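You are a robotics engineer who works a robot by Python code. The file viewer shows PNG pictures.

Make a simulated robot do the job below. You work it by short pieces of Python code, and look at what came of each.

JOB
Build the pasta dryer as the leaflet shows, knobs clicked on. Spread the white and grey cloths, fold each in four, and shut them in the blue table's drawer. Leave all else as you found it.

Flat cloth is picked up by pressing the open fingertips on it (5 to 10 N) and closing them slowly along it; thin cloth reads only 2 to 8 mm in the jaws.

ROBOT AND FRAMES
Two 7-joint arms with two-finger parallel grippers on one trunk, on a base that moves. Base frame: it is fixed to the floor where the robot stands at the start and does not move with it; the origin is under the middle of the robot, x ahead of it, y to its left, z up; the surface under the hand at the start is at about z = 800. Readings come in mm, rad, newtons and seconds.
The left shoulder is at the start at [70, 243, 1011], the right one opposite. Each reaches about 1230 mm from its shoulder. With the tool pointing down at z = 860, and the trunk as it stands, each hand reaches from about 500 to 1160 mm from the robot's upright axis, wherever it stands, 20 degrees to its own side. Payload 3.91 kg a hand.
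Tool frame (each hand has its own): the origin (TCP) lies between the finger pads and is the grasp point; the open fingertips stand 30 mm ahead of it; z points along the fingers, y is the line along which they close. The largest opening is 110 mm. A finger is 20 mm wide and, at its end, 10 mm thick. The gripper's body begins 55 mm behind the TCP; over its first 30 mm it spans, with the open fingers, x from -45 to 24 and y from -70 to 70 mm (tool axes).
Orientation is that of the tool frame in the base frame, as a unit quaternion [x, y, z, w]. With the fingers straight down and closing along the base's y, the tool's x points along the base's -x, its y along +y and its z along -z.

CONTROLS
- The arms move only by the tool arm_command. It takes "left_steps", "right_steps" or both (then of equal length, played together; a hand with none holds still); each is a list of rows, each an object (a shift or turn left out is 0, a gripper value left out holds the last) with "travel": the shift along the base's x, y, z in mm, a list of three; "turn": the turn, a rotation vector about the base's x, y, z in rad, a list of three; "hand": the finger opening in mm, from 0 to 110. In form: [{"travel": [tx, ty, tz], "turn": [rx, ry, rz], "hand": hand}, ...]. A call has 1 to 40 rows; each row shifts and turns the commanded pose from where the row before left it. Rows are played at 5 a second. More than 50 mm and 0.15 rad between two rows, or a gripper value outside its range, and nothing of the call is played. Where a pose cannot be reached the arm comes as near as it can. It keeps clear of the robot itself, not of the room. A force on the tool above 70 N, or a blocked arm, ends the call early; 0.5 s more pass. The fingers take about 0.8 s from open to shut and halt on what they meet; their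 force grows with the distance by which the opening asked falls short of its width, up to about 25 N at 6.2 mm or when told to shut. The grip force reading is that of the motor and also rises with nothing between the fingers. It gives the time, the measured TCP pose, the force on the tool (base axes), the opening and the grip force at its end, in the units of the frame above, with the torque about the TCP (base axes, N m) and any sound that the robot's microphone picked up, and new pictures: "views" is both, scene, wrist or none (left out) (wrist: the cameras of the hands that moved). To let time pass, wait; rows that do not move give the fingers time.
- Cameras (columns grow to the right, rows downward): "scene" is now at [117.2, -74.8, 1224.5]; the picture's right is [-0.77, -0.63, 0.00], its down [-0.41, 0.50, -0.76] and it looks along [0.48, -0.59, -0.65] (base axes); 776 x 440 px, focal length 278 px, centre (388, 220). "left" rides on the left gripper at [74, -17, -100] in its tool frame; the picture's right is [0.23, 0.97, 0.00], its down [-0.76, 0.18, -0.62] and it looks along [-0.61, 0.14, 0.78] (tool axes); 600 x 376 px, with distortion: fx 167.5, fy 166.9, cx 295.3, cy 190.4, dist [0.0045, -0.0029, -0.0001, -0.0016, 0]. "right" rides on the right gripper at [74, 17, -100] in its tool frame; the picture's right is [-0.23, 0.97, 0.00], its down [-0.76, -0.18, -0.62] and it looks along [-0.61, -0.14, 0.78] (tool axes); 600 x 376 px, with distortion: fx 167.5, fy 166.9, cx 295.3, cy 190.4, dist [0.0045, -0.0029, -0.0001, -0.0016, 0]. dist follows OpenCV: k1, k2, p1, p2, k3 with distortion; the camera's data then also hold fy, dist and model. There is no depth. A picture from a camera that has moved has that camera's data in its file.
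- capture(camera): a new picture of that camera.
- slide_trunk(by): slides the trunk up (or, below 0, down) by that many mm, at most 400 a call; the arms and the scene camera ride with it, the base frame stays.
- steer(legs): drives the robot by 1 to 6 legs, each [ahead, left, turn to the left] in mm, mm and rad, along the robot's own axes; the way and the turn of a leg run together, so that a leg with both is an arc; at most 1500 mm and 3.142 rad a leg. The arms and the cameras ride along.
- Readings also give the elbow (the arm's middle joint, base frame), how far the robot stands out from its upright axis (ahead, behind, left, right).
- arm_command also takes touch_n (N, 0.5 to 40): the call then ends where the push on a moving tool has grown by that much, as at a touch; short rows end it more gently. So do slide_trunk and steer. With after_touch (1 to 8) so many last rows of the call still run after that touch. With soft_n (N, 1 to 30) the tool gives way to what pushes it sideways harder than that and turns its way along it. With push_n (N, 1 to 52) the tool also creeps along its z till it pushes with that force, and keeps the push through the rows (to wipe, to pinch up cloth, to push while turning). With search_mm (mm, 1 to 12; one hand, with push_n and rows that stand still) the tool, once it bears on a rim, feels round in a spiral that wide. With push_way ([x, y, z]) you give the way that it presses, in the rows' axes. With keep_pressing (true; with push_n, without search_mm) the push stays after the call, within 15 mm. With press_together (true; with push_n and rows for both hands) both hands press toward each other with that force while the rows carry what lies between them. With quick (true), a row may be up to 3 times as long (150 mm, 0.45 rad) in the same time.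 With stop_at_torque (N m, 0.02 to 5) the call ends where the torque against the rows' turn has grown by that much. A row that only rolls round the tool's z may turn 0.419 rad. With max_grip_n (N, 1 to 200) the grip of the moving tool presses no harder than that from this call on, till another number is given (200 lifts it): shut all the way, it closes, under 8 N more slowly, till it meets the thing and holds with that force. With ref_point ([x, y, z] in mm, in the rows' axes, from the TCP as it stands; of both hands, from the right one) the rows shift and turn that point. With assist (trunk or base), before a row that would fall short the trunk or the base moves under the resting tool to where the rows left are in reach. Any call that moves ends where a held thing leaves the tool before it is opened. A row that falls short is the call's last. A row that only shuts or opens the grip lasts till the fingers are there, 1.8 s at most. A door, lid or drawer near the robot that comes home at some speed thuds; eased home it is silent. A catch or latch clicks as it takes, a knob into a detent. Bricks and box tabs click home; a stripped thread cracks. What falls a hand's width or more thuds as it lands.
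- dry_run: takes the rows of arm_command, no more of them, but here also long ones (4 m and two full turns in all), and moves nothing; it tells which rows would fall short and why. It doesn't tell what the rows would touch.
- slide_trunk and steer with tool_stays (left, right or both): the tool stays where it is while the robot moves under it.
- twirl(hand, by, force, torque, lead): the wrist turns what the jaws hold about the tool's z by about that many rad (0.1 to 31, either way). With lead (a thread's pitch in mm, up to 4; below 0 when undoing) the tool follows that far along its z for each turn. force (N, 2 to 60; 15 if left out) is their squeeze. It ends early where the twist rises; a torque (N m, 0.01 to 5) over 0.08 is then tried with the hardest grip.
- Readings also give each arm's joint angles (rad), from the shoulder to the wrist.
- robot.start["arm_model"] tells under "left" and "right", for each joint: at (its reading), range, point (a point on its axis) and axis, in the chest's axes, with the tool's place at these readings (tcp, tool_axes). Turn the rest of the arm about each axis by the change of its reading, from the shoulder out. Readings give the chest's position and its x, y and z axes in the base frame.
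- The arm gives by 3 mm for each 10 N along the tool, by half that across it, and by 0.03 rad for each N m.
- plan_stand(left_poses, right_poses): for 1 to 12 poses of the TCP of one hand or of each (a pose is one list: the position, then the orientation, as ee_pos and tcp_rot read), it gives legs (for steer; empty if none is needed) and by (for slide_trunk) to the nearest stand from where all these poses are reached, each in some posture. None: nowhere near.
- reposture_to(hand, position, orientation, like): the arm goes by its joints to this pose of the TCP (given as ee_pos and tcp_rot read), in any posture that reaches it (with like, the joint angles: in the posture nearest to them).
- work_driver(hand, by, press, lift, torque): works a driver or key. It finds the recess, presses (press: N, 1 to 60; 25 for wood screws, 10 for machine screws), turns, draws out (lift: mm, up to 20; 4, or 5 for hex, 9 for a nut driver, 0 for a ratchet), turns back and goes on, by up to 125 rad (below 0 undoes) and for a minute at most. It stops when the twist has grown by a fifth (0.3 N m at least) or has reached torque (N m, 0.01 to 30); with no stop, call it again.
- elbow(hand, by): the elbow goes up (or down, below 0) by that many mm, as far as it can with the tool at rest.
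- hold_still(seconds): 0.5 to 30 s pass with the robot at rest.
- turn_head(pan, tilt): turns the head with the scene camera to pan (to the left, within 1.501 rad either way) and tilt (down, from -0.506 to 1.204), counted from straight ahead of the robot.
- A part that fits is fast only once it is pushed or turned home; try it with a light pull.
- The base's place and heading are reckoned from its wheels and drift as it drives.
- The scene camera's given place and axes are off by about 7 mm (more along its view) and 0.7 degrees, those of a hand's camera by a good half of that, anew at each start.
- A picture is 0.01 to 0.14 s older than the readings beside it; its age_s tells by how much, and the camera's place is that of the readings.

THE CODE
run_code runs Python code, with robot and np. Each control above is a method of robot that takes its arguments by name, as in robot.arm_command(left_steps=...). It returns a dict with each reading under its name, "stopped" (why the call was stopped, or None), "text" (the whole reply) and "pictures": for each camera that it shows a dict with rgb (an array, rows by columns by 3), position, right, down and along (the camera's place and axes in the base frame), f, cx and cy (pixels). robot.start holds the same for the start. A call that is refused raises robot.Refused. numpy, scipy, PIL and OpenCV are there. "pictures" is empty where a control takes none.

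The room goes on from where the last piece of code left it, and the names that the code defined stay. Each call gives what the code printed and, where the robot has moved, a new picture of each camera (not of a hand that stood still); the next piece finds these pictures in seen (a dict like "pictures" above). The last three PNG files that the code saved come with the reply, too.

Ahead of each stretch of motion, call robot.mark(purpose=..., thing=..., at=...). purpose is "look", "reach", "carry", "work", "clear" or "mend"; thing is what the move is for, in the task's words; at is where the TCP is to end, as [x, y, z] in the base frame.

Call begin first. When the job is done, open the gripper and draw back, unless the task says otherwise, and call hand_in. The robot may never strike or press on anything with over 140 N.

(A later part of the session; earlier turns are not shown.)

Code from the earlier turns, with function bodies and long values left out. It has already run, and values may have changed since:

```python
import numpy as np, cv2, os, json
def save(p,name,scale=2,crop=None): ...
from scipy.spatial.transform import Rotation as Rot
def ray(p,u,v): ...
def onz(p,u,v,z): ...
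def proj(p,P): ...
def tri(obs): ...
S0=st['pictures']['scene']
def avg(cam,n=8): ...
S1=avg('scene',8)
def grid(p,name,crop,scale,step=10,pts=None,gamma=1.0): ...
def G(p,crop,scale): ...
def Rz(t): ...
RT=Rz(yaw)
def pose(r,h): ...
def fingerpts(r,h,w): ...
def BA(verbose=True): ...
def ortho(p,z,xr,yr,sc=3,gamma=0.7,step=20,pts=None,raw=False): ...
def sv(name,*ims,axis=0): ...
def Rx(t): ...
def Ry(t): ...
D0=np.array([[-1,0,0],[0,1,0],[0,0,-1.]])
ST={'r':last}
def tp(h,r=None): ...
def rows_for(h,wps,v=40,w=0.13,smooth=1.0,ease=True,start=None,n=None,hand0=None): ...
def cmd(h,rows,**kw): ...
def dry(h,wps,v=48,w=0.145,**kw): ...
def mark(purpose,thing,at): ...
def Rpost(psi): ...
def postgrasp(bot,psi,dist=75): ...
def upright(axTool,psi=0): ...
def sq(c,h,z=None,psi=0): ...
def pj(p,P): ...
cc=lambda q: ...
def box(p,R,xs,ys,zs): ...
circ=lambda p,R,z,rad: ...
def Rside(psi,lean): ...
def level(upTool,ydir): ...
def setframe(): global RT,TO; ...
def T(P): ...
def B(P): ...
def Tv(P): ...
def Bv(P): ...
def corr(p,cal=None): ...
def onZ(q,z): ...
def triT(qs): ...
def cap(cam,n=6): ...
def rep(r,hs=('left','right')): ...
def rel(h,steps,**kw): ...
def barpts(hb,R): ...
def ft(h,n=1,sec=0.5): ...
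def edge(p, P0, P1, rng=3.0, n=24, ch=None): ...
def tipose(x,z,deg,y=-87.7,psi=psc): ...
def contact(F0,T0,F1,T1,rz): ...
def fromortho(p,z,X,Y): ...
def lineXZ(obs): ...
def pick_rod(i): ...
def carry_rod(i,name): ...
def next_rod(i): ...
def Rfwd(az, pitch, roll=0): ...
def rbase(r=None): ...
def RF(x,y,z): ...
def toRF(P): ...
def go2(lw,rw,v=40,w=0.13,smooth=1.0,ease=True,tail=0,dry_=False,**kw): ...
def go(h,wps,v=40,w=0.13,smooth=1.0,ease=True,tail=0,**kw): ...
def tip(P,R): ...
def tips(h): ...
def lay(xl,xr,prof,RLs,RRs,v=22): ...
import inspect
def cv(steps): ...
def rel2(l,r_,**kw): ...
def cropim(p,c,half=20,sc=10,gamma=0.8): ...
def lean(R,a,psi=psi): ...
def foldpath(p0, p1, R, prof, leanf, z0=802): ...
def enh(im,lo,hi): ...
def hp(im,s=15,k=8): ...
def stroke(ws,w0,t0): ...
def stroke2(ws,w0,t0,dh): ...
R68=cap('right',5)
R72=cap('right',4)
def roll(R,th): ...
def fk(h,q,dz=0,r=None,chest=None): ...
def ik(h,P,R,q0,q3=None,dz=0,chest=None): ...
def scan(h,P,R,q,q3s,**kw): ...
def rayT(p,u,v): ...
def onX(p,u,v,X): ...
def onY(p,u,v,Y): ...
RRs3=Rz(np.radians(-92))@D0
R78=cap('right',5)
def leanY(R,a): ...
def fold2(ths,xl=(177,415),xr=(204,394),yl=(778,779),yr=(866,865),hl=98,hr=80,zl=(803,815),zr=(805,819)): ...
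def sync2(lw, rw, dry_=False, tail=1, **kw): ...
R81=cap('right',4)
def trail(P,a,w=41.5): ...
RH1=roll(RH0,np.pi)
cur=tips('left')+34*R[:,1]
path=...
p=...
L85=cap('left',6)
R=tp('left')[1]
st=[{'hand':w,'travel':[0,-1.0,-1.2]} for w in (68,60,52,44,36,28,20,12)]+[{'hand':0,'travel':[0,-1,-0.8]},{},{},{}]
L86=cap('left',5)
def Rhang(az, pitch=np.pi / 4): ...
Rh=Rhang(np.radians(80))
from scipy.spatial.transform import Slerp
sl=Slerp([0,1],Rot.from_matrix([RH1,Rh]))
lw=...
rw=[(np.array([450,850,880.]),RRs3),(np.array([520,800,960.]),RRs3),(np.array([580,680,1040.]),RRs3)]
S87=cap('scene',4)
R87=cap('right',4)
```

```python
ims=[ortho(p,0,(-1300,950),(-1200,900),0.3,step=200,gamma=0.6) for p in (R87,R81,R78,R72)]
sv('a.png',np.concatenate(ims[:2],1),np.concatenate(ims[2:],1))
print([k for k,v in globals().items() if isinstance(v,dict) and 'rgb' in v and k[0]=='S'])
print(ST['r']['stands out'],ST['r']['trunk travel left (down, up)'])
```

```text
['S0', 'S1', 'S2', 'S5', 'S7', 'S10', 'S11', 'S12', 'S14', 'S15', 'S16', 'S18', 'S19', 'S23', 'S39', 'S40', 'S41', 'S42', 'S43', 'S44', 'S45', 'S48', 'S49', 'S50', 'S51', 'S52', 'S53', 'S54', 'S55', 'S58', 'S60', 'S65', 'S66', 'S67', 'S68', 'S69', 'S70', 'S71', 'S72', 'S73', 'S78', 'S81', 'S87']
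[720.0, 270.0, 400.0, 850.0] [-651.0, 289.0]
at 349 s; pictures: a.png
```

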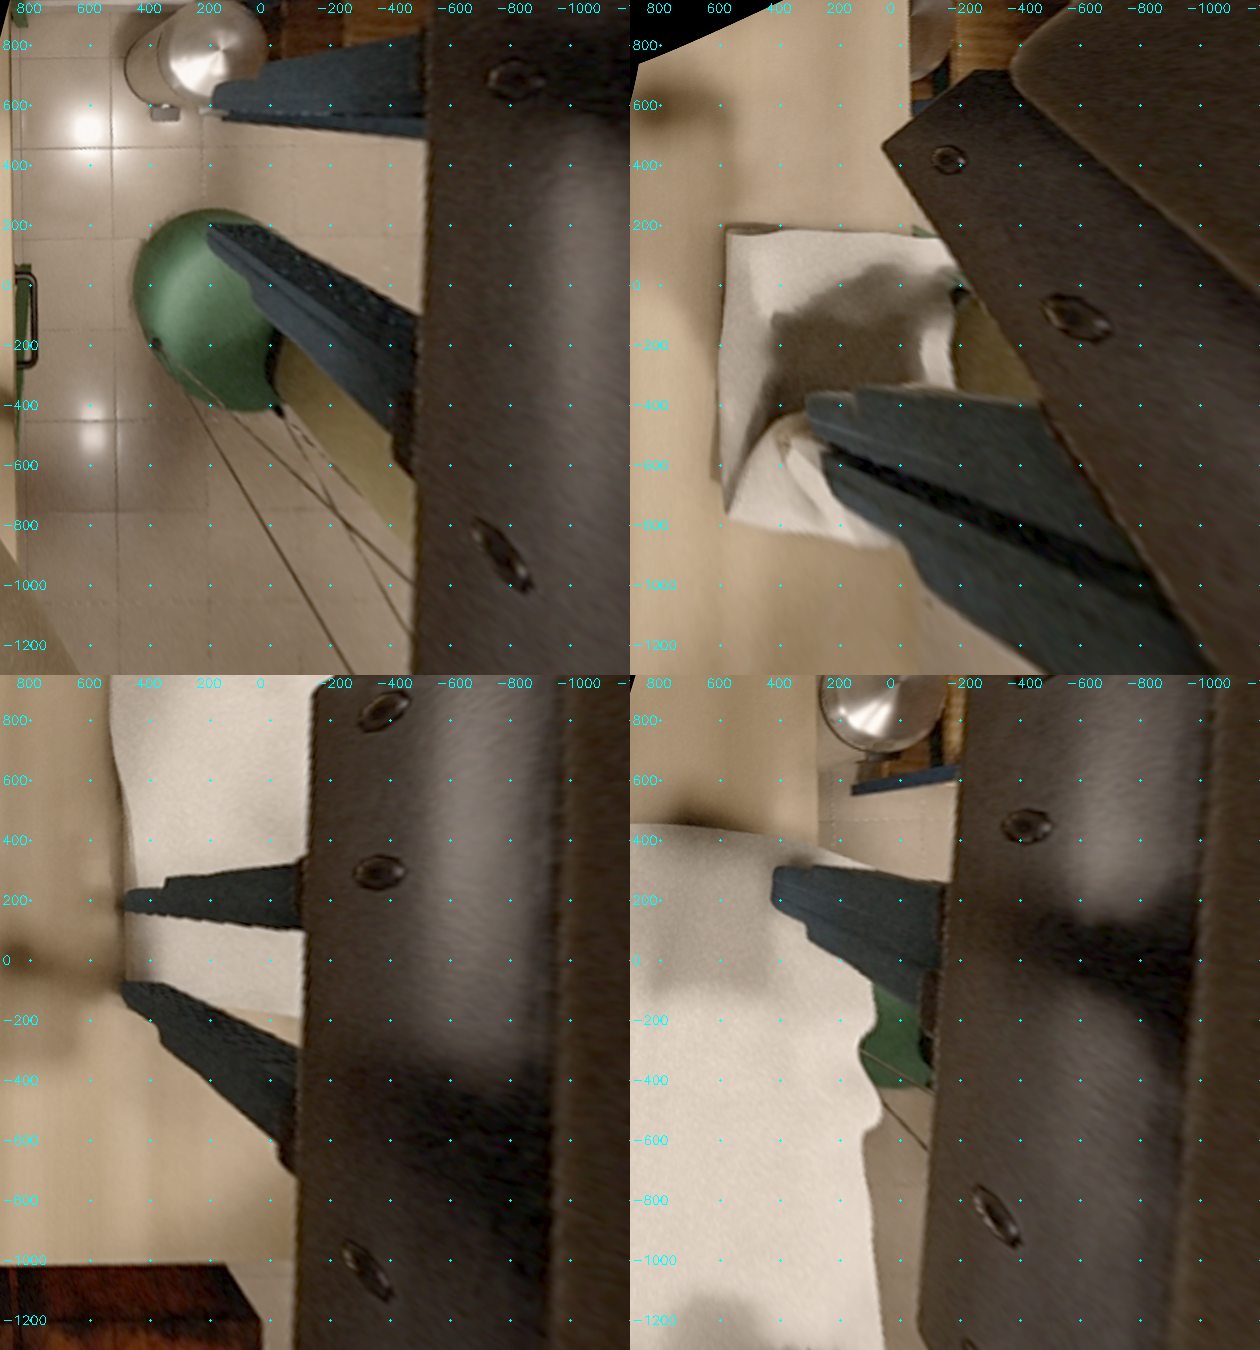

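```python
def leg_to(p0,h0,p1,h1):
    th=h1-h0;d=(Rz(-h0)@(np.array([p1[0]-p0[0],p1[1]-p0[1],0.])))[:2]
    if abs(th)<1e-4: return [float(d[0]),float(d[1]),0.]
    V=np.array([[np.sin(th),-(1-np.cos(th))],[1-np.cos(th),np.sin(th)]])/th
    v=np.linalg.solve(V,d);return [float(v[0]),float(v[1]),float(th)]
def sweep(p0,h0,leg,pts,n=7):
    # pts: dict of robot-frame points
    for f in np.linspace(0,1,n):
        th=leg[2]*f
        V=np.eye(2) if abs(th)<1e-6 else np.array([[np.sin(th),-(1-np.cos(th))],[1-np.cos(th),np.sin(th)]])/th
        d=V@np.array(leg[:2])*f;o=np.array([p0[0],p0[1],0])+Rz(h0)@np.array([d[0],d[1],0])
        print(round(f,2),o[:2].round().tolist(),{k:(o+Rz(h0+th)@np.array(v,float)).round().astype(int).tolist() for k,v in pts.items()})
o0,h0=rbase();SB=np.array([-230,-80,0.]);HB=-0.1
leg=leg_to(o0,h0,SB,HB);print(leg)
def at_stand(P,R,S,H):  # world pose at stand -> world pose now
    o,h=rbase();M=Rz(h-H);return o+M@(np.array(P,float)-S),M@R
RD=Rz(-np.pi/2)@Rx(np.pi/2-np.radians(40))@D0     # fingers +X', 40 deg down, camera toward +Y'
RD2=RD@Rz(np.pi)
print(RD)
qr=np.array(ST['r']['right_joint angles'])
for RR_ in (RD,RD2):
    for P in ([400,-430,880],[516,-430,718],[270,-430,718]):
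        Pn,Rn=at_stand(P,RR_,SB,HB);q,e=ik('right',Pn,Rn,qr);el=toRF(fk('right',q)[2][3])
        print(P,np.round(q,2).tolist(),round(e,2),(SB+Rz(HB)@el).round(),Pn.round())
Pn,Rn=at_stand([400,-430,880],RD,SB,HB);q,e=ik('right',Pn,Rn,qr)
sweep(o0,h0,leg,{'R':toRF(Pn),'Re':toRF(fk('right',q)[2][3]),'L':toRF(tips('left')),'Le':toRF(T(ST['r']['left_elbow']))})
```

```text
[-379.02327969176014, -105.39638084167449, -1.409]
[[-0.   0.6  0.8]
 [ 1.   0.   0. ]
 [ 0.   0.8 -0.6]]
[400, -430, 880] [1.26, 1.19, -1.71, 2.31, -2.84, 1.04, -0.15] 0.0 [  -7. -837. 1129.] [449. 763. 880.]
[516, -430, 718] [0.28, 0.69, -0.56, 1.89, -2.86, 0.98, -0.94] 0.1 [ -67. -671.  800.] [467. 878. 718.]
[270, -430, 718] [-0.33, -0.17, 0.26, 2.32, -2.86, 1.15, -2.01] 0.0 [-310. -233.  688.] [428. 635. 718.]
[400, -430, 880] [0.64, 1.13, -1.0, 2.31, -2.8, 1.13, 2.71] 0.0 [ -58. -821. 1012.] [449. 763. 880.]
[516, -430, 718] [0.28, 0.69, -0.56, 1.89, -2.86, 0.98, 2.21] 0.1 [ -67. -671.  800.] [467. 878. 718.]
[270, -430, 718] [-0.33, -0.17, 0.26, 2.32, -2.86, 1.15, 1.13] 0.0 [-310. -233.  688.] [428. 635. 718.]
0.0 [2.0, 198.0] {'R': [449, 763, 880], 'Re': [785, 295, 1129], 'L': [321, 810, 1050], 'Le': [-164, 869, 1215]}
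0.17 [-5.0, 133.0] {'R': [561, 579, 880], 'Re': [779, 46, 1129], 'L': [447, 654, 1050], 'Le': [-11, 824, 1215]}
0.33 [-27.0, 71.0] {'R': [627, 373, 880], 'Re': [715, -196, 1129], 'L': [534, 473, 1050], 'Le': [128, 745, 1215]}
0.5 [-63.0, 16.0] {'R': [644, 158, 880], 'Re': [597, -417, 1129], 'L': [577, 276, 1050], 'Le': [245, 635, 1215]}
0.67 [-111.0, -29.0] {'R': [610, -56, 880], 'Re': [431, -603, 1129], 'L': [572, 75, 1050], 'Le': [333, 501, 1215]}
0.83 [-167.0, -61.0] {'R': [527, -255, 880], 'Re': [225, -746, 1129], 'L': [521, -119, 1050], 'Le': [387, 351, 1215]}
1.0 [-230.0, -80.0] {'R': [400, -430, 880], 'Re': [-7, -837, 1129], 'L': [426, -296, 1050], 'Le': [405, 192, 1215]}
at 349 s; pictures: none, as the robot has not moved
```

```python
C=RT.T@np.array(ST['r']['chest axes']).T;c0=T(np.array(ST['r']['chest position']))
def chest_at(S,H,dz=0):
    o,h=rbase();M=Rz(H-h);return (np.array(S,float)+M@(c0-o)+[0,0,dz],M@C)
def RDp(p,yaw=0): return Rz(-np.pi/2+np.radians(yaw))@Rx(np.pi/2-np.radians(p))@D0
for S,dz,pit in (([-230,-80,0],0,50),([-280,-80,0],-100,45),([-300,-120,0],-150,40),([-300,-200,0],-150,40)):
    print(S,dz,pit)
    for P in ([506,-430,730],[260,-430,730]):
        for o in scan('right',np.array(P,float),RDp(pit),np.array([1.26,1.19,-1.71,2.31,-2.6,1.04,-0.15]),(-1.8,-1.3,-0.8),chest=chest_at(S,HB,dz)): print('  ',P[0],o)
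```

```text
[-230, -80, 0] 0 50
   506 ([1.23, 0.96, -1.8, 1.91, -2.71, 0.88, -0.21], np.float64(0.0), [93.0, -781.0, 1083.0])
   506 ([0.84, 0.96, -1.3, 1.91, -2.69, 0.98, -0.48], np.float64(0.0), [36.0, -774.0, 984.0])
   506 ([0.47, 0.82, -0.8, 1.91, -2.72, 1.1, -0.78], np.float64(0.0), [-21.0, -724.0, 870.0])
   260 ([1.05, 1.24, -1.79, 2.34, -2.86, 1.03, -0.14], np.float64(0.33), [-51.0, -844.0, 1093.0])
   260 ([0.59, 1.24, -1.3, 2.34, -2.86, 1.05, -0.29], np.float64(0.27), [-105.0, -839.0, 1036.0])
   260 ([0.14, 1.15, -0.8, 2.35, -2.86, 1.08, -0.49], np.float64(0.21), [-168.0, -815.0, 966.0])
[-280, -80, 0] -100 45
   506 ([1.37, 0.96, -1.8, 1.92, -2.63, 0.89, -0.24], np.float64(0.0), [58.0, -782.0, 1031.0])
   506 ([0.98, 0.96, -1.3, 1.92, -2.63, 1.01, -0.5], np.float64(0.0), [16.0, -777.0, 924.0])
   506 ([0.61, 0.82, -0.8, 1.92, -2.67, 1.14, -0.79], np.float64(0.0), [-25.0, -729.0, 802.0])
   260 ([1.22, 1.26, -1.8, 2.41, -2.86, 1.07, -0.12], np.float64(0.11), [-96.0, -849.0, 1028.0])
   260 ([0.75, 1.26, -1.3, 2.41, -2.86, 1.1, -0.27], np.float64(0.06), [-136.0, -844.0, 965.0])
   260 ([0.3, 1.17, -0.8, 2.41, -2.86, 1.16, -0.46], np.float64(0.0), [-184.0, -823.0, 886.0])
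[-300, -120, 0] -150 40
   506 ([1.43, 0.91, -1.8, 1.95, -2.69, 0.94, -0.16], np.float64(0.0), [64.0, -807.0, 997.0])
   506 ([1.04, 0.9, -1.3, 1.95, -2.69, 1.06, -0.44], np.float64(0.0), [26.0, -801.0, 879.0])
   506 ([0.66, 0.76, -0.8, 1.95, -2.75, 1.19, -0.76], np.float64(0.0), [-13.0, -746.0, 747.0])
   260 ([1.31, 1.18, -1.8, 2.45, -2.86, 1.17, -0.07], np.float64(0.14), [-72.0, -876.0, 985.0])
   260 ([0.84, 1.18, -1.3, 2.45, -2.86, 1.21, -0.25], np.float64(0.1), [-115.0, -872.0, 905.0])
   260 ([0.4, 1.08, -0.8, 2.45, -2.86, 1.27, -0.48], np.float64(0.07), [-164.0, -843.0, 807.0])
[-300, -200, 0] -150 40
   506 ([1.43, 0.79, -1.8, 1.95, -2.7, 1.05, -0.09], np.float64(0.0), [115.0, -844.0, 990.0])
   506 ([1.03, 0.78, -1.3, 1.95, -2.75, 1.18, -0.4], np.float64(0.0), [69.0, -837.0, 853.0])
   506 ([0.65, 0.61, -0.8, 1.95, -2.85, 1.3, -0.76], np.float64(0.0), [18.0, -765.0, 707.0])
   260 ([1.3, 0.99, -1.8, 2.46, -2.86, 1.36, 0.02], np.float64(0.15), [20.0, -910.0, 961.0])
   260 ([0.86, 0.99, -1.3, 2.46, -2.86, 1.4, -0.24], np.float64(0.18), [-43.0, -906.0, 850.0])
   260 ([0.43, 0.87, -0.81, 2.46, -2.86, 1.45, -0.56], np.float64(0.25), [-114.0, -861.0, 730.0])
at 349 s; pictures: none, as the robot has not moved
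```

```python
Pn,Rn=at_stand([400,-430,890],RDp(52),SB,HB)
Pl=RF(650,10,1060)
mark('carry','white cloth',[400,-430,890])
go2([(tip(Pl,Rh),Rh)],[(np.array([520,730,960.]),Slerp([0,1],Rot.from_matrix([tp('right')[1],Rn]))(0.5).as_matrix(),38),(Pn,Rn,38)],v=30,w=0.13,tail=1)
print(ST['r']['stands out'])
o0,h0=rbase()
sweep(o0,h0,leg,{'R':toRF(tips('right')),'Re':toRF(T(ST['r']['right_elbow'])),'L':toRF(tips('left')),'Le':toRF(T(ST['r']['left_elbow']))})
```

```text
left T [ 155.6  808.1 1081.6] z [0.117, 0.691, -0.714] y [0.986, -0.167, 0.0] F [0.2 0.4 0.1] Tq [-0.04, 0.04, 0.0] w 6.0 gf 10.4 elb [-336.  857. 1219.] q [1.6, 0.55, -1.56, 2.33, 0.84, -1.78, -1.36]
right T [448.1 762.8 890.3] z [0.095, 0.615, -0.783] y [0.12, 0.774, 0.622] F [-0.3 -0.5  0.1] Tq [0.03, -0.05, -0.02] w 38.5 gf 0.0 elb [ 783.  299. 1134.] q [1.27, 1.18, -1.61, 2.3, -2.52, 1.12, -0.33]
t 352.4 stopped None []
[700.0, 270.0, 570.0, 810.0]
0.0 [2.0, 198.0] {'R': [451, 781, 867], 'Re': [783, 299, 1134], 'L': [159, 829, 1060], 'Le': [-336, 857, 1219]}
0.17 [-5.0, 133.0] {'R': [567, 596, 867], 'Re': [778, 49, 1134], 'L': [295, 710, 1060], 'Le': [-180, 852, 1219]}
0.33 [-27.0, 71.0] {'R': [637, 388, 867], 'Re': [715, -192, 1134], 'L': [399, 563, 1060], 'Le': [-30, 812, 1219]}
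0.5 [-63.0, 16.0] {'R': [657, 170, 867], 'Re': [597, -412, 1134], 'L': [466, 395, 1060], 'Le': [107, 737, 1219]}
0.67 [-111.0, -29.0] {'R': [626, -47, 867], 'Re': [432, -599, 1134], 'L': [492, 217, 1060], 'Le': [223, 633, 1219]}
0.83 [-167.0, -61.0] {'R': [545, -250, 867], 'Re': [228, -743, 1134], 'L': [476, 37, 1060], 'Le': [311, 504, 1219]}
1.0 [-230.0, -80.0] {'R': [418, -429, 867], 'Re': [-4, -834, 1134], 'L': [418, -134, 1060], 'Le': [366, 359, 1219]}
at 353 s; pictures: scene, right, left
```

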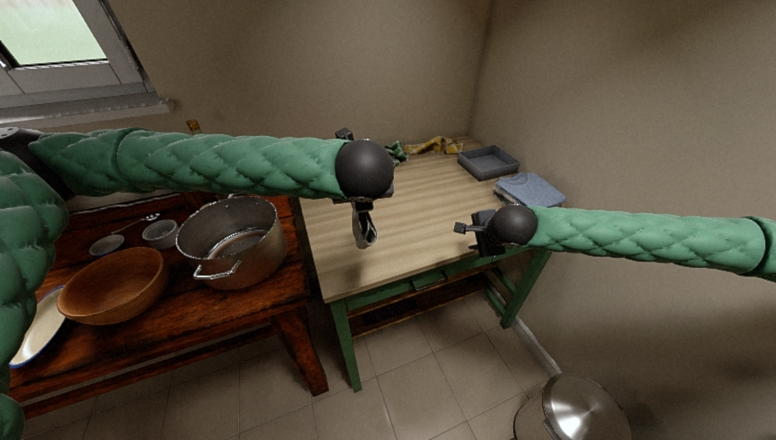

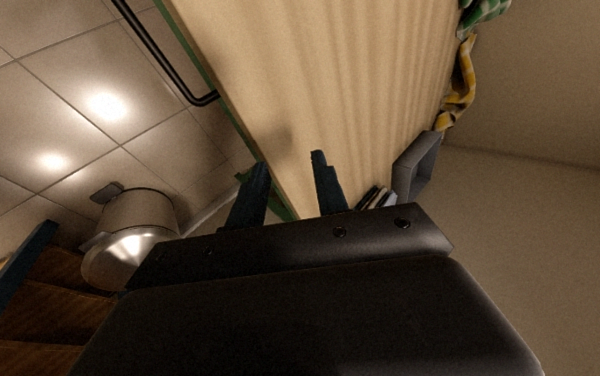

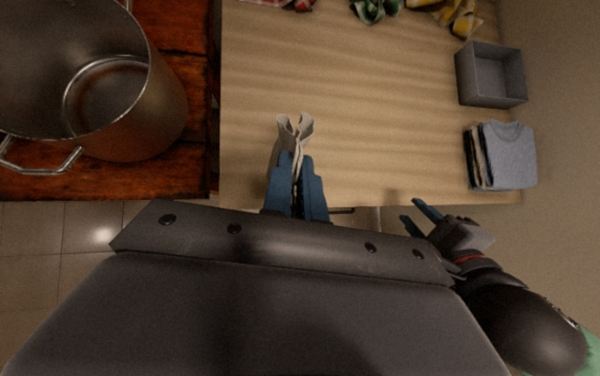

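```python
r=robot.steer(legs=[leg]);ST['r']=r;rep(r);print(rbase())
r=robot.turn_head(pan=-0.42,tilt=0.72);ST['r']=r
S88=cap('scene',6);R88=cap('right',5);L88=cap('left',5)
grid(S88,'s.png',(200,60,620,400),2.6,20,pts=[pj(S88,P) for P in ([516,-379,718],[516,-482,718],[530,-1020,803],[530,156,803],[647,-207,803],[610,-822,803],[630,-990,803])])
sv('a.png',ortho(R88,803,(480,800),(-700,-150),1.6,step=40),ortho(L88,803,(480,800),(-700,-150),1.6,step=40))
```

```text
left T [ 385.8 -154.  1080.6] z [0.7, -0.031, -0.713] y [-0.042, -0.999, 0.002] F [ 0.5 -0.1  0.2] Tq [0.02, 0.07, 0.04] w 6.0 gf 9.1 elb [ 374.  339. 1219.] q [1.6, 0.55, -1.56, 2.33, 0.84, -1.78, -1.36]
right T [ 376.4 -450.   889.6] z [0.62, -0.019, -0.784] y [0.784, -0.024, 0.62] F [-0.5  0.1  0.6] Tq [-0.04, -0.01, 0.0] w 38.5 gf 0.0 elb [ -43. -839. 1134.] q [1.27, 1.18, -1.61, 2.3, -2.52, 1.12, -0.33]
t 356.6 stopped None ['cut short: leg 1']
(array([-240.9,  -75.3,    0. ]), -0.138)
at 359 s; pictures: scene, right, left, s.png, a.png
```

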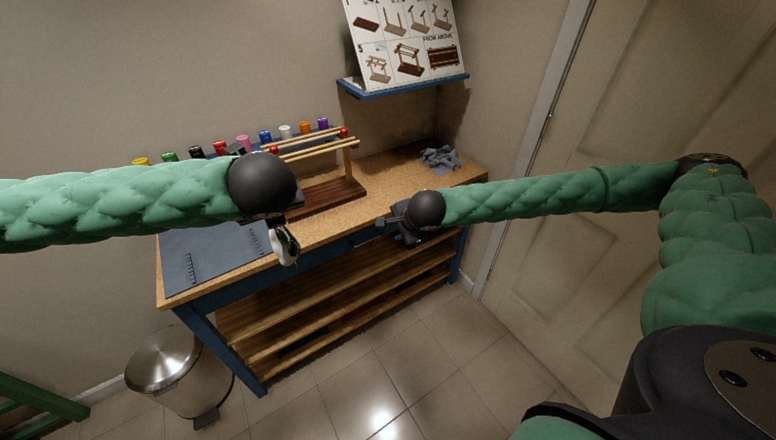

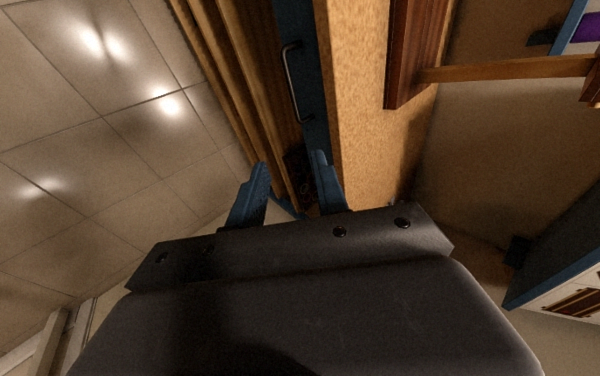

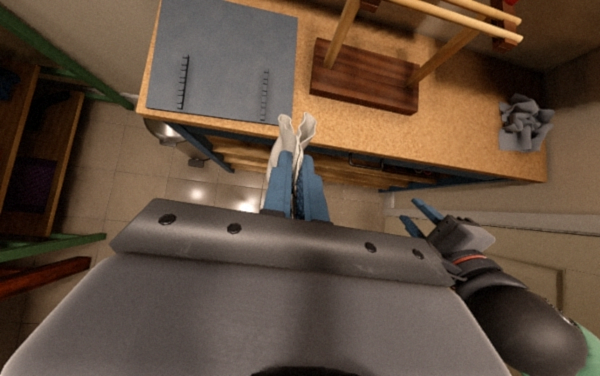

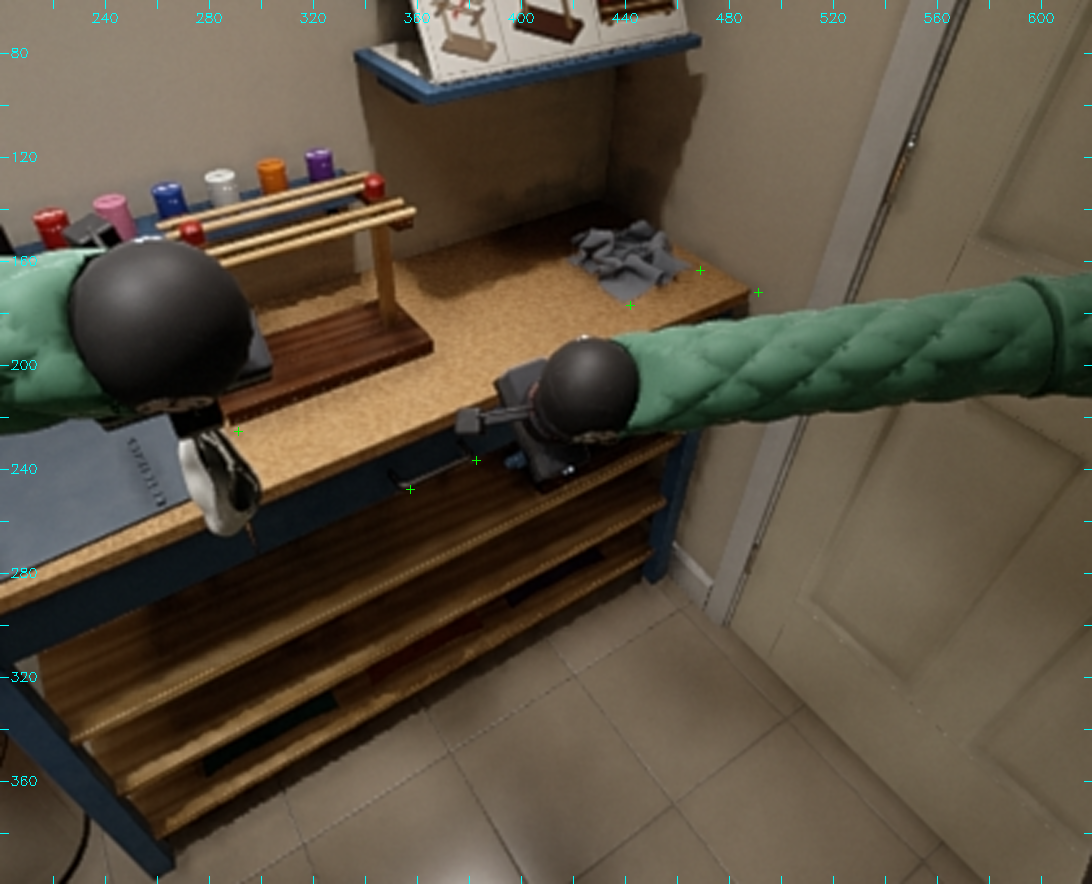

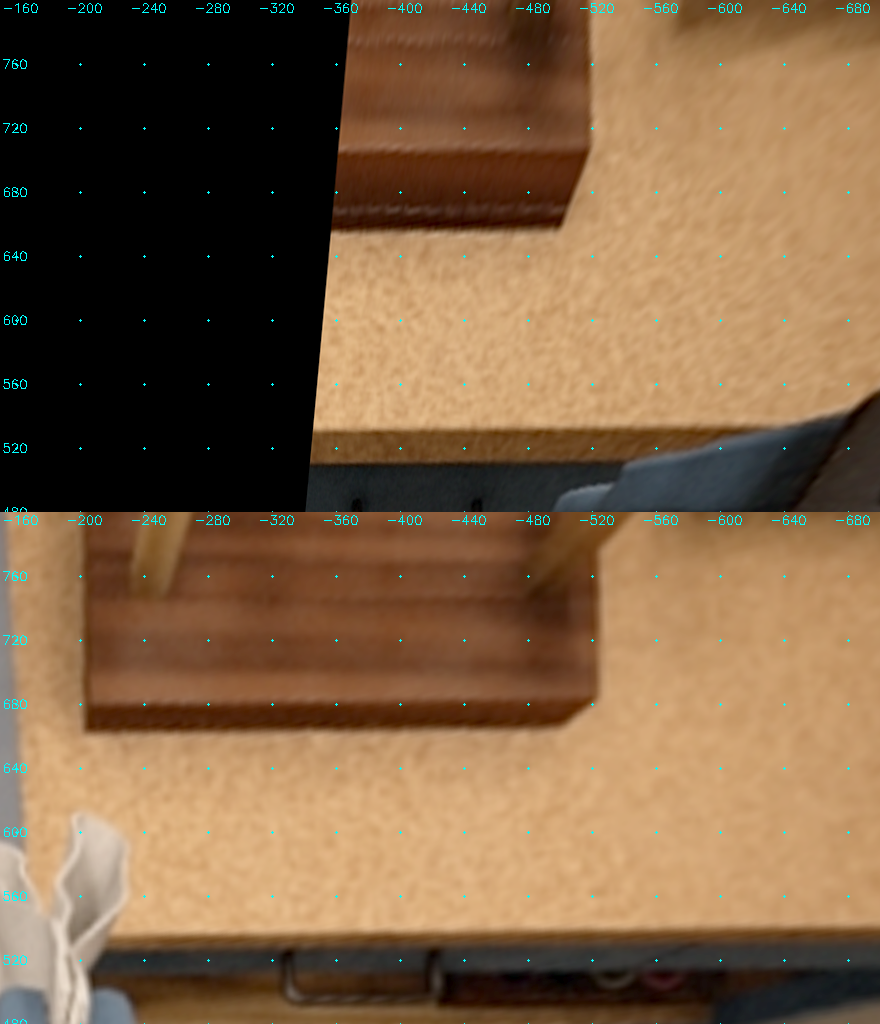

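```python
grid(R88,'a.png',(260,20,360,140),8,10,gamma=0.55);grid(L88,'b.png',(330,140,410,190),10,10,gamma=0.55)
def wall(p,Y,xr,zr,sc=0.6,gamma=0.6):
    H=int((zr[1]-zr[0])*sc);W=int((xr[1]-xr[0])*sc)
    zs=zr[1]-(np.arange(H)+.5)/sc;xs=xr[1]-(np.arange(W)+.5)/sc
    ZZ,XX=np.meshgrid(zs,xs,indexing='ij');q=corr(p)
    P=B(np.stack([XX.ravel(),np.full(XX.size,Y),ZZ.ravel()],1))-q['position']
    c=np.stack([P@q['right'],P@q['down'],P@q['along']],1);zz=np.where(c[:,2]>1,c[:,2],np.nan)
    u=np.nan_to_num(q['cx']+q['f']*c[:,0]/zz,nan=-99).reshape(H,W).astype(np.float32);v=np.nan_to_num(q['cy']+q['f']*c[:,1]/zz,nan=-99).reshape(H,W).astype(np.float32)
    im=(255*(cv2.remap(p['rgb'],u,v,cv2.INTER_CUBIC)/255.)**gamma).astype(np.uint8)
    for X in range(xr[0],xr[1],200): cv2.putText(im,str(X),(int((xr[1]-X)*sc)-12,12),0,0.4,(0,255,255),1)
    for Z in range(zr[0],zr[1],200): cv2.putText(im,str(Z),(2,int((zr[1]-Z)*sc)),0,0.4,(0,255,255),1)
    return im
ims=[wall(p,-1020,(-600,800),(600,1400),0.4) for p in (S88,L88,R88,R68,S0,S1)]
sv('c.png',np.concatenate(ims[:2],1),np.concatenate(ims[2:4],1),np.concatenate(ims[4:],1))
```

```text
at 359 s; pictures: a.png, b.png, c.png
```

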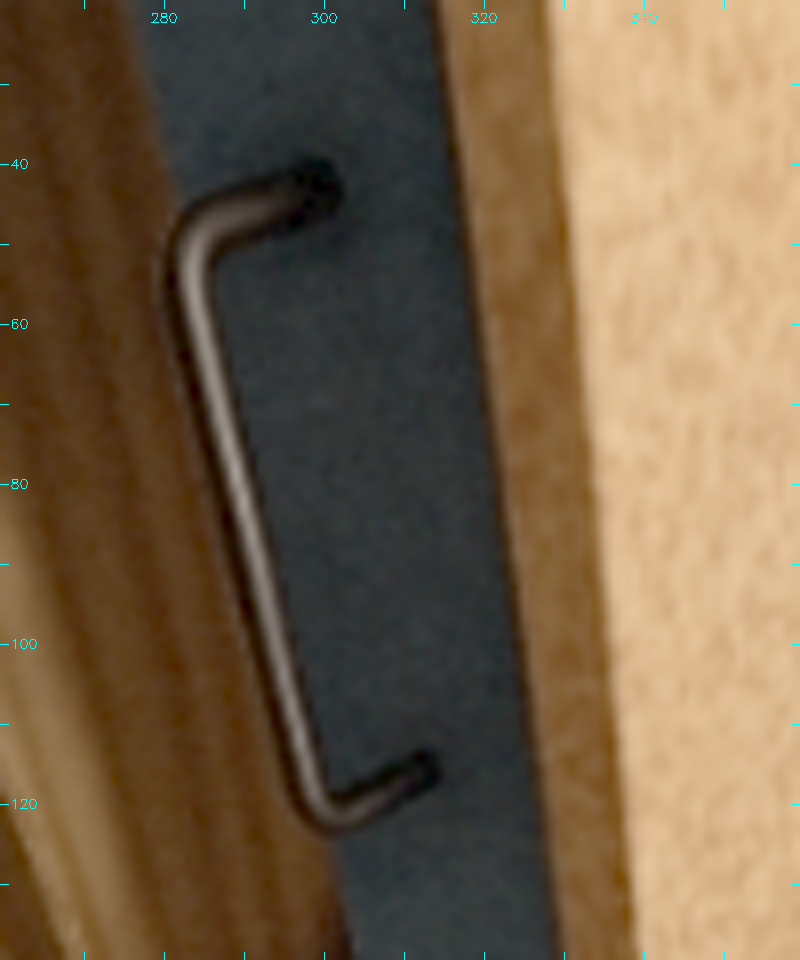

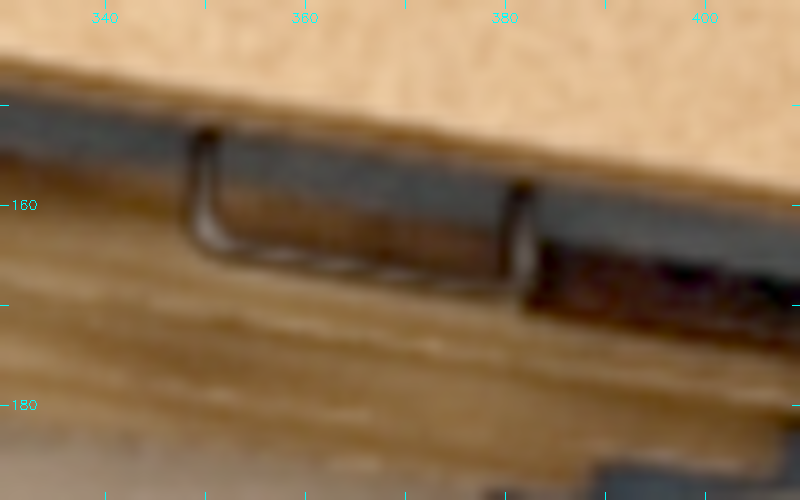

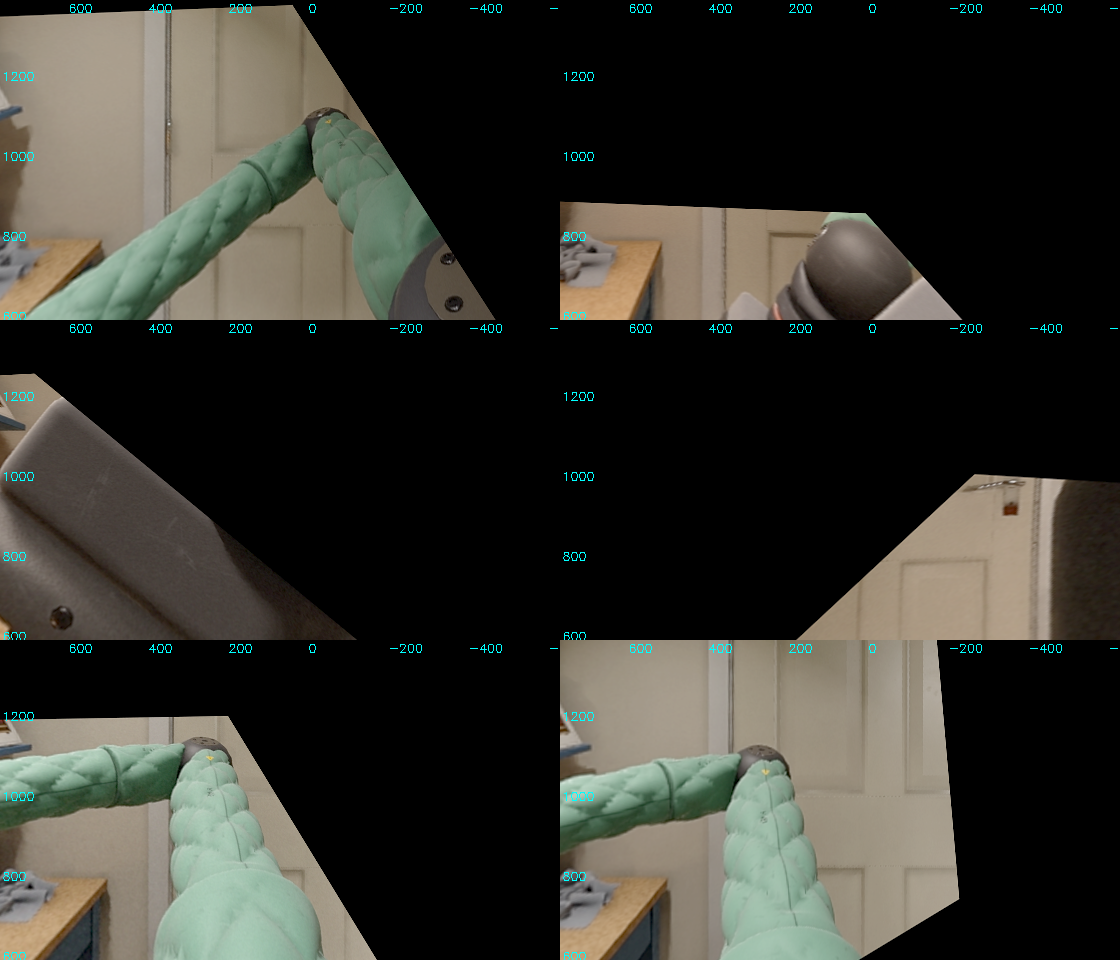

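```python
print('foot L',triT([(R88,299,43.3),(L88,350,153.3)]))
print('foot R',triT([(R88,312.7,115.5),(L88,381.5,158.8)]))
print('bend L',triT([(R88,283.3,50),(L88,350.3,163.7)]))
print('bend R',triT([(R88,300,121.5),(L88,381.5,168.3)]))
print('top edge',onZ((R88,333,80),803),onZ((L88,360,151.3),803),'low edge',onX(R88,322,80,533),'front bottom',onX(R88,282,43,552))
```

```text
foot L (array([ 557.9, -371. ,  716.2]), [array([0.2, 0.1]), array([-0.1,  0.1])])
foot R (array([ 557.7, -481. ,  718.1]), [array([-0., -0.]), array([ 0., -0.])])
bend L (array([ 523.1, -373.2,  719.9]), [array([0.3, 0.1]), array([-0.1,  0.1])])
bend R (array([ 524.1, -479.8,  720.6]), [array([0.7, 0.4]), array([-0.4,  0.2])])
top edge [ 529.8 -418.8  803. ] [ 533.8 -357.   803. ] low edge [ 533.  -418.1  780. ] front bottom [ 552.  -363.1  680.5]
at 359 s; pictures: none, as the robot has not moved
```

```python
BAR=np.array([521.,-426,718]);RD=RDp(50)
mark('reach','drawer handle',BAR-16*RD[:,2])
go('right',[(BAR-110*RD[:,2]+[0,0,0],RD,32),(BAR-48*RD[:,2],RD,32)],v=30,tail=1)
R89=cap('right',4)
grid(R89,'a.png',(230,70,370,200),6,10,gamma=0.5,pts=[pj(R89,BAR+[0,d,0]) for d in (-50,-25,0,25,50)])
print(triT([(R88,299,43.3),(R89,*pj(R89,[558,-371,716]))]))
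```

```text
right T [ 489.7 -426.7  754.9] z [0.639, -0.0, -0.769] y [0.769, -0.001, 0.639] F [-0.4 -0.1  0.3] Tq [-0.03, -0.01, 0.01] w 31.5 gf 0.1 elb [  49. -784. 1064.] q [1.15, 0.96, -1.65, 1.95, -2.66, 0.94, -0.32]
t 360.9 stopped None []
(array([ 556.6, -370.8,  717.4]), [array([ 0., -0.]), array([-0.1,  0.1])])
at 361 s; pictures: scene, right, a.png
```

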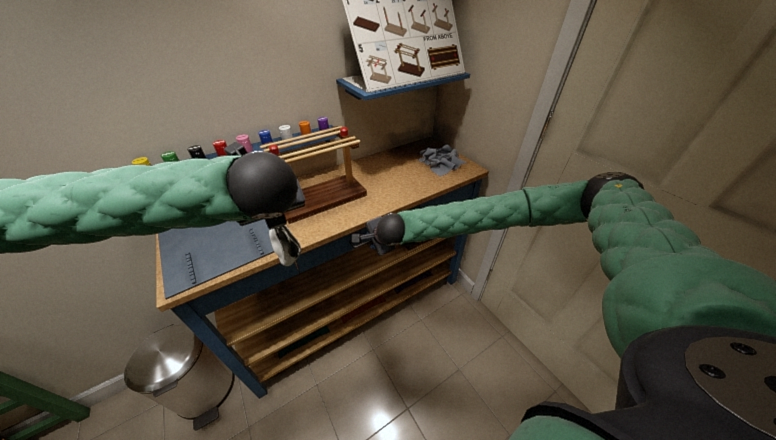

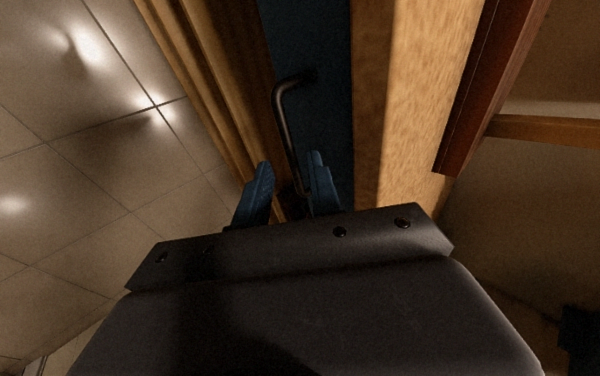

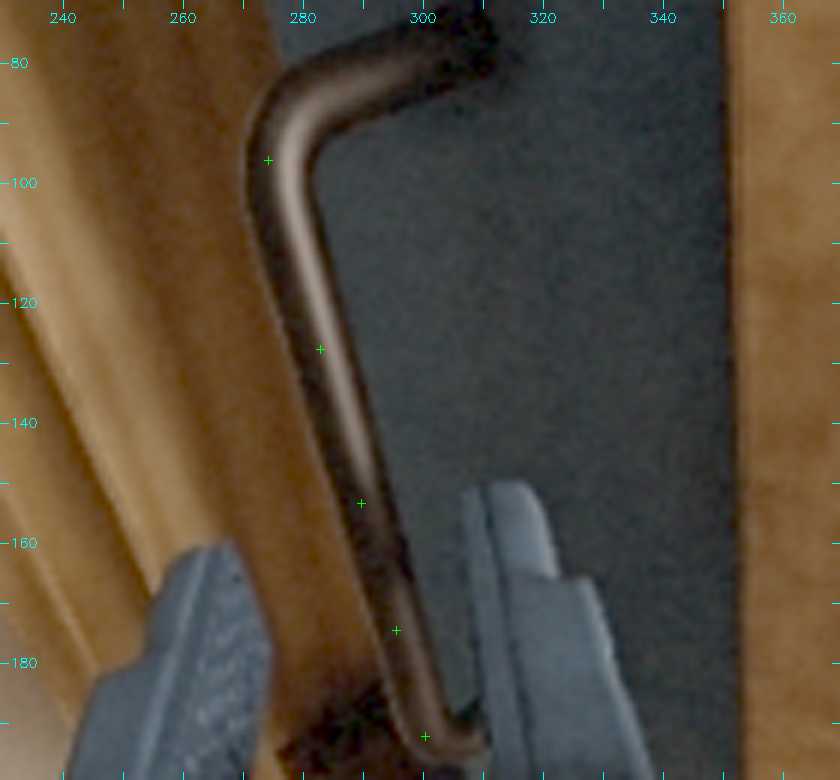

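```python
BAR=np.array([522.,-426,718.5])
go('right',[(BAR-14*RD[:,2],RD)],v=16)
rel('right',[{'hand':0},{},{}])
mark('work','drawer',BAR+[-270,-3,0]-14*RDp(68)[:,2])
r=rel('right',[[-4,0,0],[-8,0,0],[-12,-0.1,0],[-14,-0.2,0],[-12,-0.2,0]],soft_n=6)
```

```text
right T [ 513.4 -425.6  729.2] z [0.644, -0.002, -0.765] y [0.765, 0.0, 0.644] F [-0.3  0.   0.4] Tq [-0.04, -0.01, -0.01] w 31.5 gf 0.1 elb [  64. -771. 1049.] q [1.13, 0.91, -1.64, 1.87, -2.68, 0.91, -0.32]
t 362.2 stopped None []
right T [ 513.2 -425.8  729.3] z [0.644, -0.001, -0.765] y [0.765, 0.011, 0.644] F [-1.4  0.6  0.3] Tq [-0.23, -0.02, 0.29] w 9.8 gf 24.7 elb [  64. -771. 1050.] q [1.13, 0.91, -1.65, 1.87, -2.68, 0.91, -0.33]
t 363.1 stopped None []
right T [ 467.2 -426.2  729.3] z [0.65, -0.002, -0.76] y [0.76, 0.009, 0.65] F [12.8  1.2  0.1] Tq [-0.38, -0.17, 0.16] w 9.8 gf 25.0 elb [  34. -786. 1047.] q [1.09, 0.97, -1.64, 1.97, -2.75, 0.94, -0.29]
t 364.5 stopped None []
at 365 s; pictures: scene, right
```

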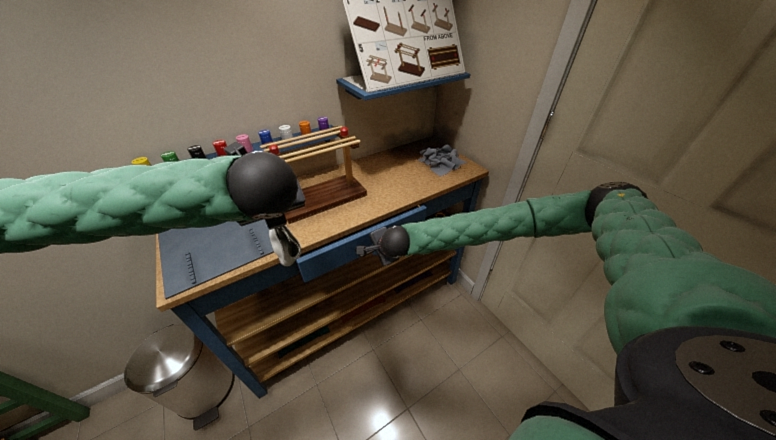

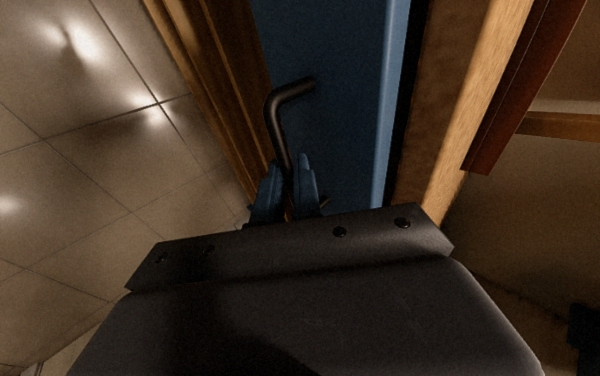

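```python
p,R=tp('right');bar=p+14*R[:,2];print(bar)
def barpose(x,pit,y=None):
    R=RDp(pit);b=np.array([x,bar[1]+(x-bar[0])*0.011,bar[2]]);return (b-14*R[:,2],R)
go('right',[barpose(440,56),barpose(380,64),barpose(325,68)],v=18,w=0.06)
S90=cap('scene',5);L90=cap('left',5);R90=cap('right',3)
grid(S90,'s.png',(260,170,500,350),4.5,20,gamma=0.7);grid(L90,'b.png',(280,100,500,260),5,20,gamma=0.6)
```

```text
[ 476.3 -426.2  718.7]
right T [ 319.3 -427.7  732.8] z [0.384, 0.004, -0.923] y [0.923, 0.009, 0.384] F [13.8  2.9  2.7] Tq [-0.31, -0.29, 0.42] w 10.0 gf 24.8 elb [ -21. -821. 1080.] q [1.12, 1.1, -1.71, 2.2, -2.47, 1.1, -0.37]
t 366.9 stopped None []
at 367 s; pictures: scene, right, s.png, b.png
```

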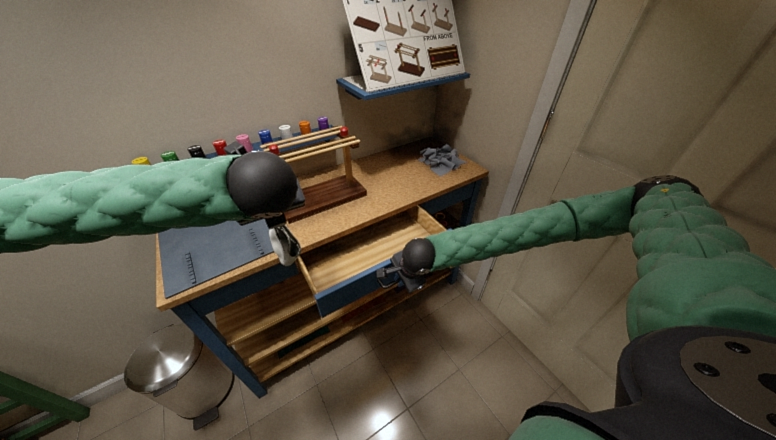

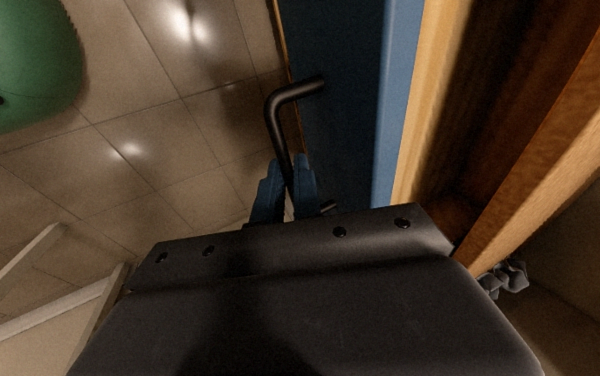

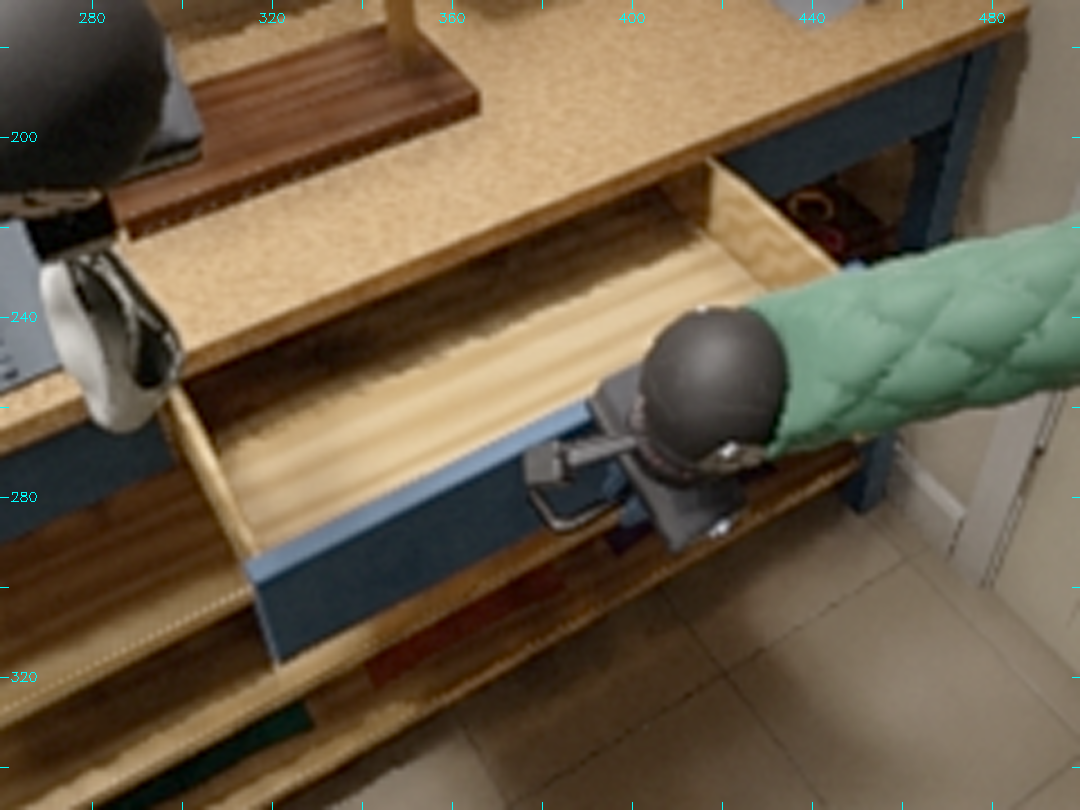

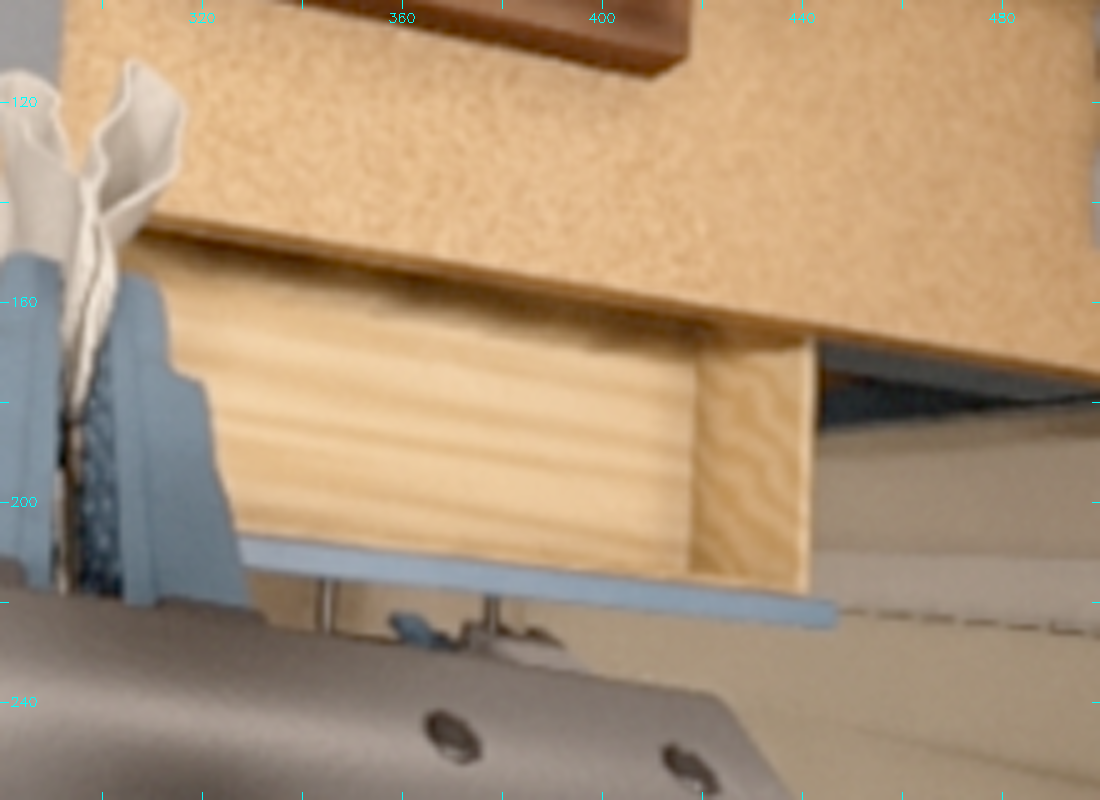

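```python
r=rel('right',[[-5,-0.05,0]]*9,touch_n=8)
S91=cap('scene',6);L91=cap('left',6)
grid(S91,'s.png',(280,190,480,340),5.5,10,gamma=0.7);grid(L91,'b.png',(280,120,480,260),5.5,10,gamma=0.7)
```

```text
right T [ 273.8 -428.1  732.8] z [0.382, 0.006, -0.924] y [0.924, 0.009, 0.382] F [13.8  3.4  2.8] Tq [-0.19, -0.21, 0.5] w 10.0 gf 24.7 elb [ -50. -831. 1081.] q [1.08, 1.16, -1.72, 2.28, -2.53, 1.11, -0.34]
t 369.1 stopped None []
at 369 s; pictures: scene, right, s.png, b.png
```

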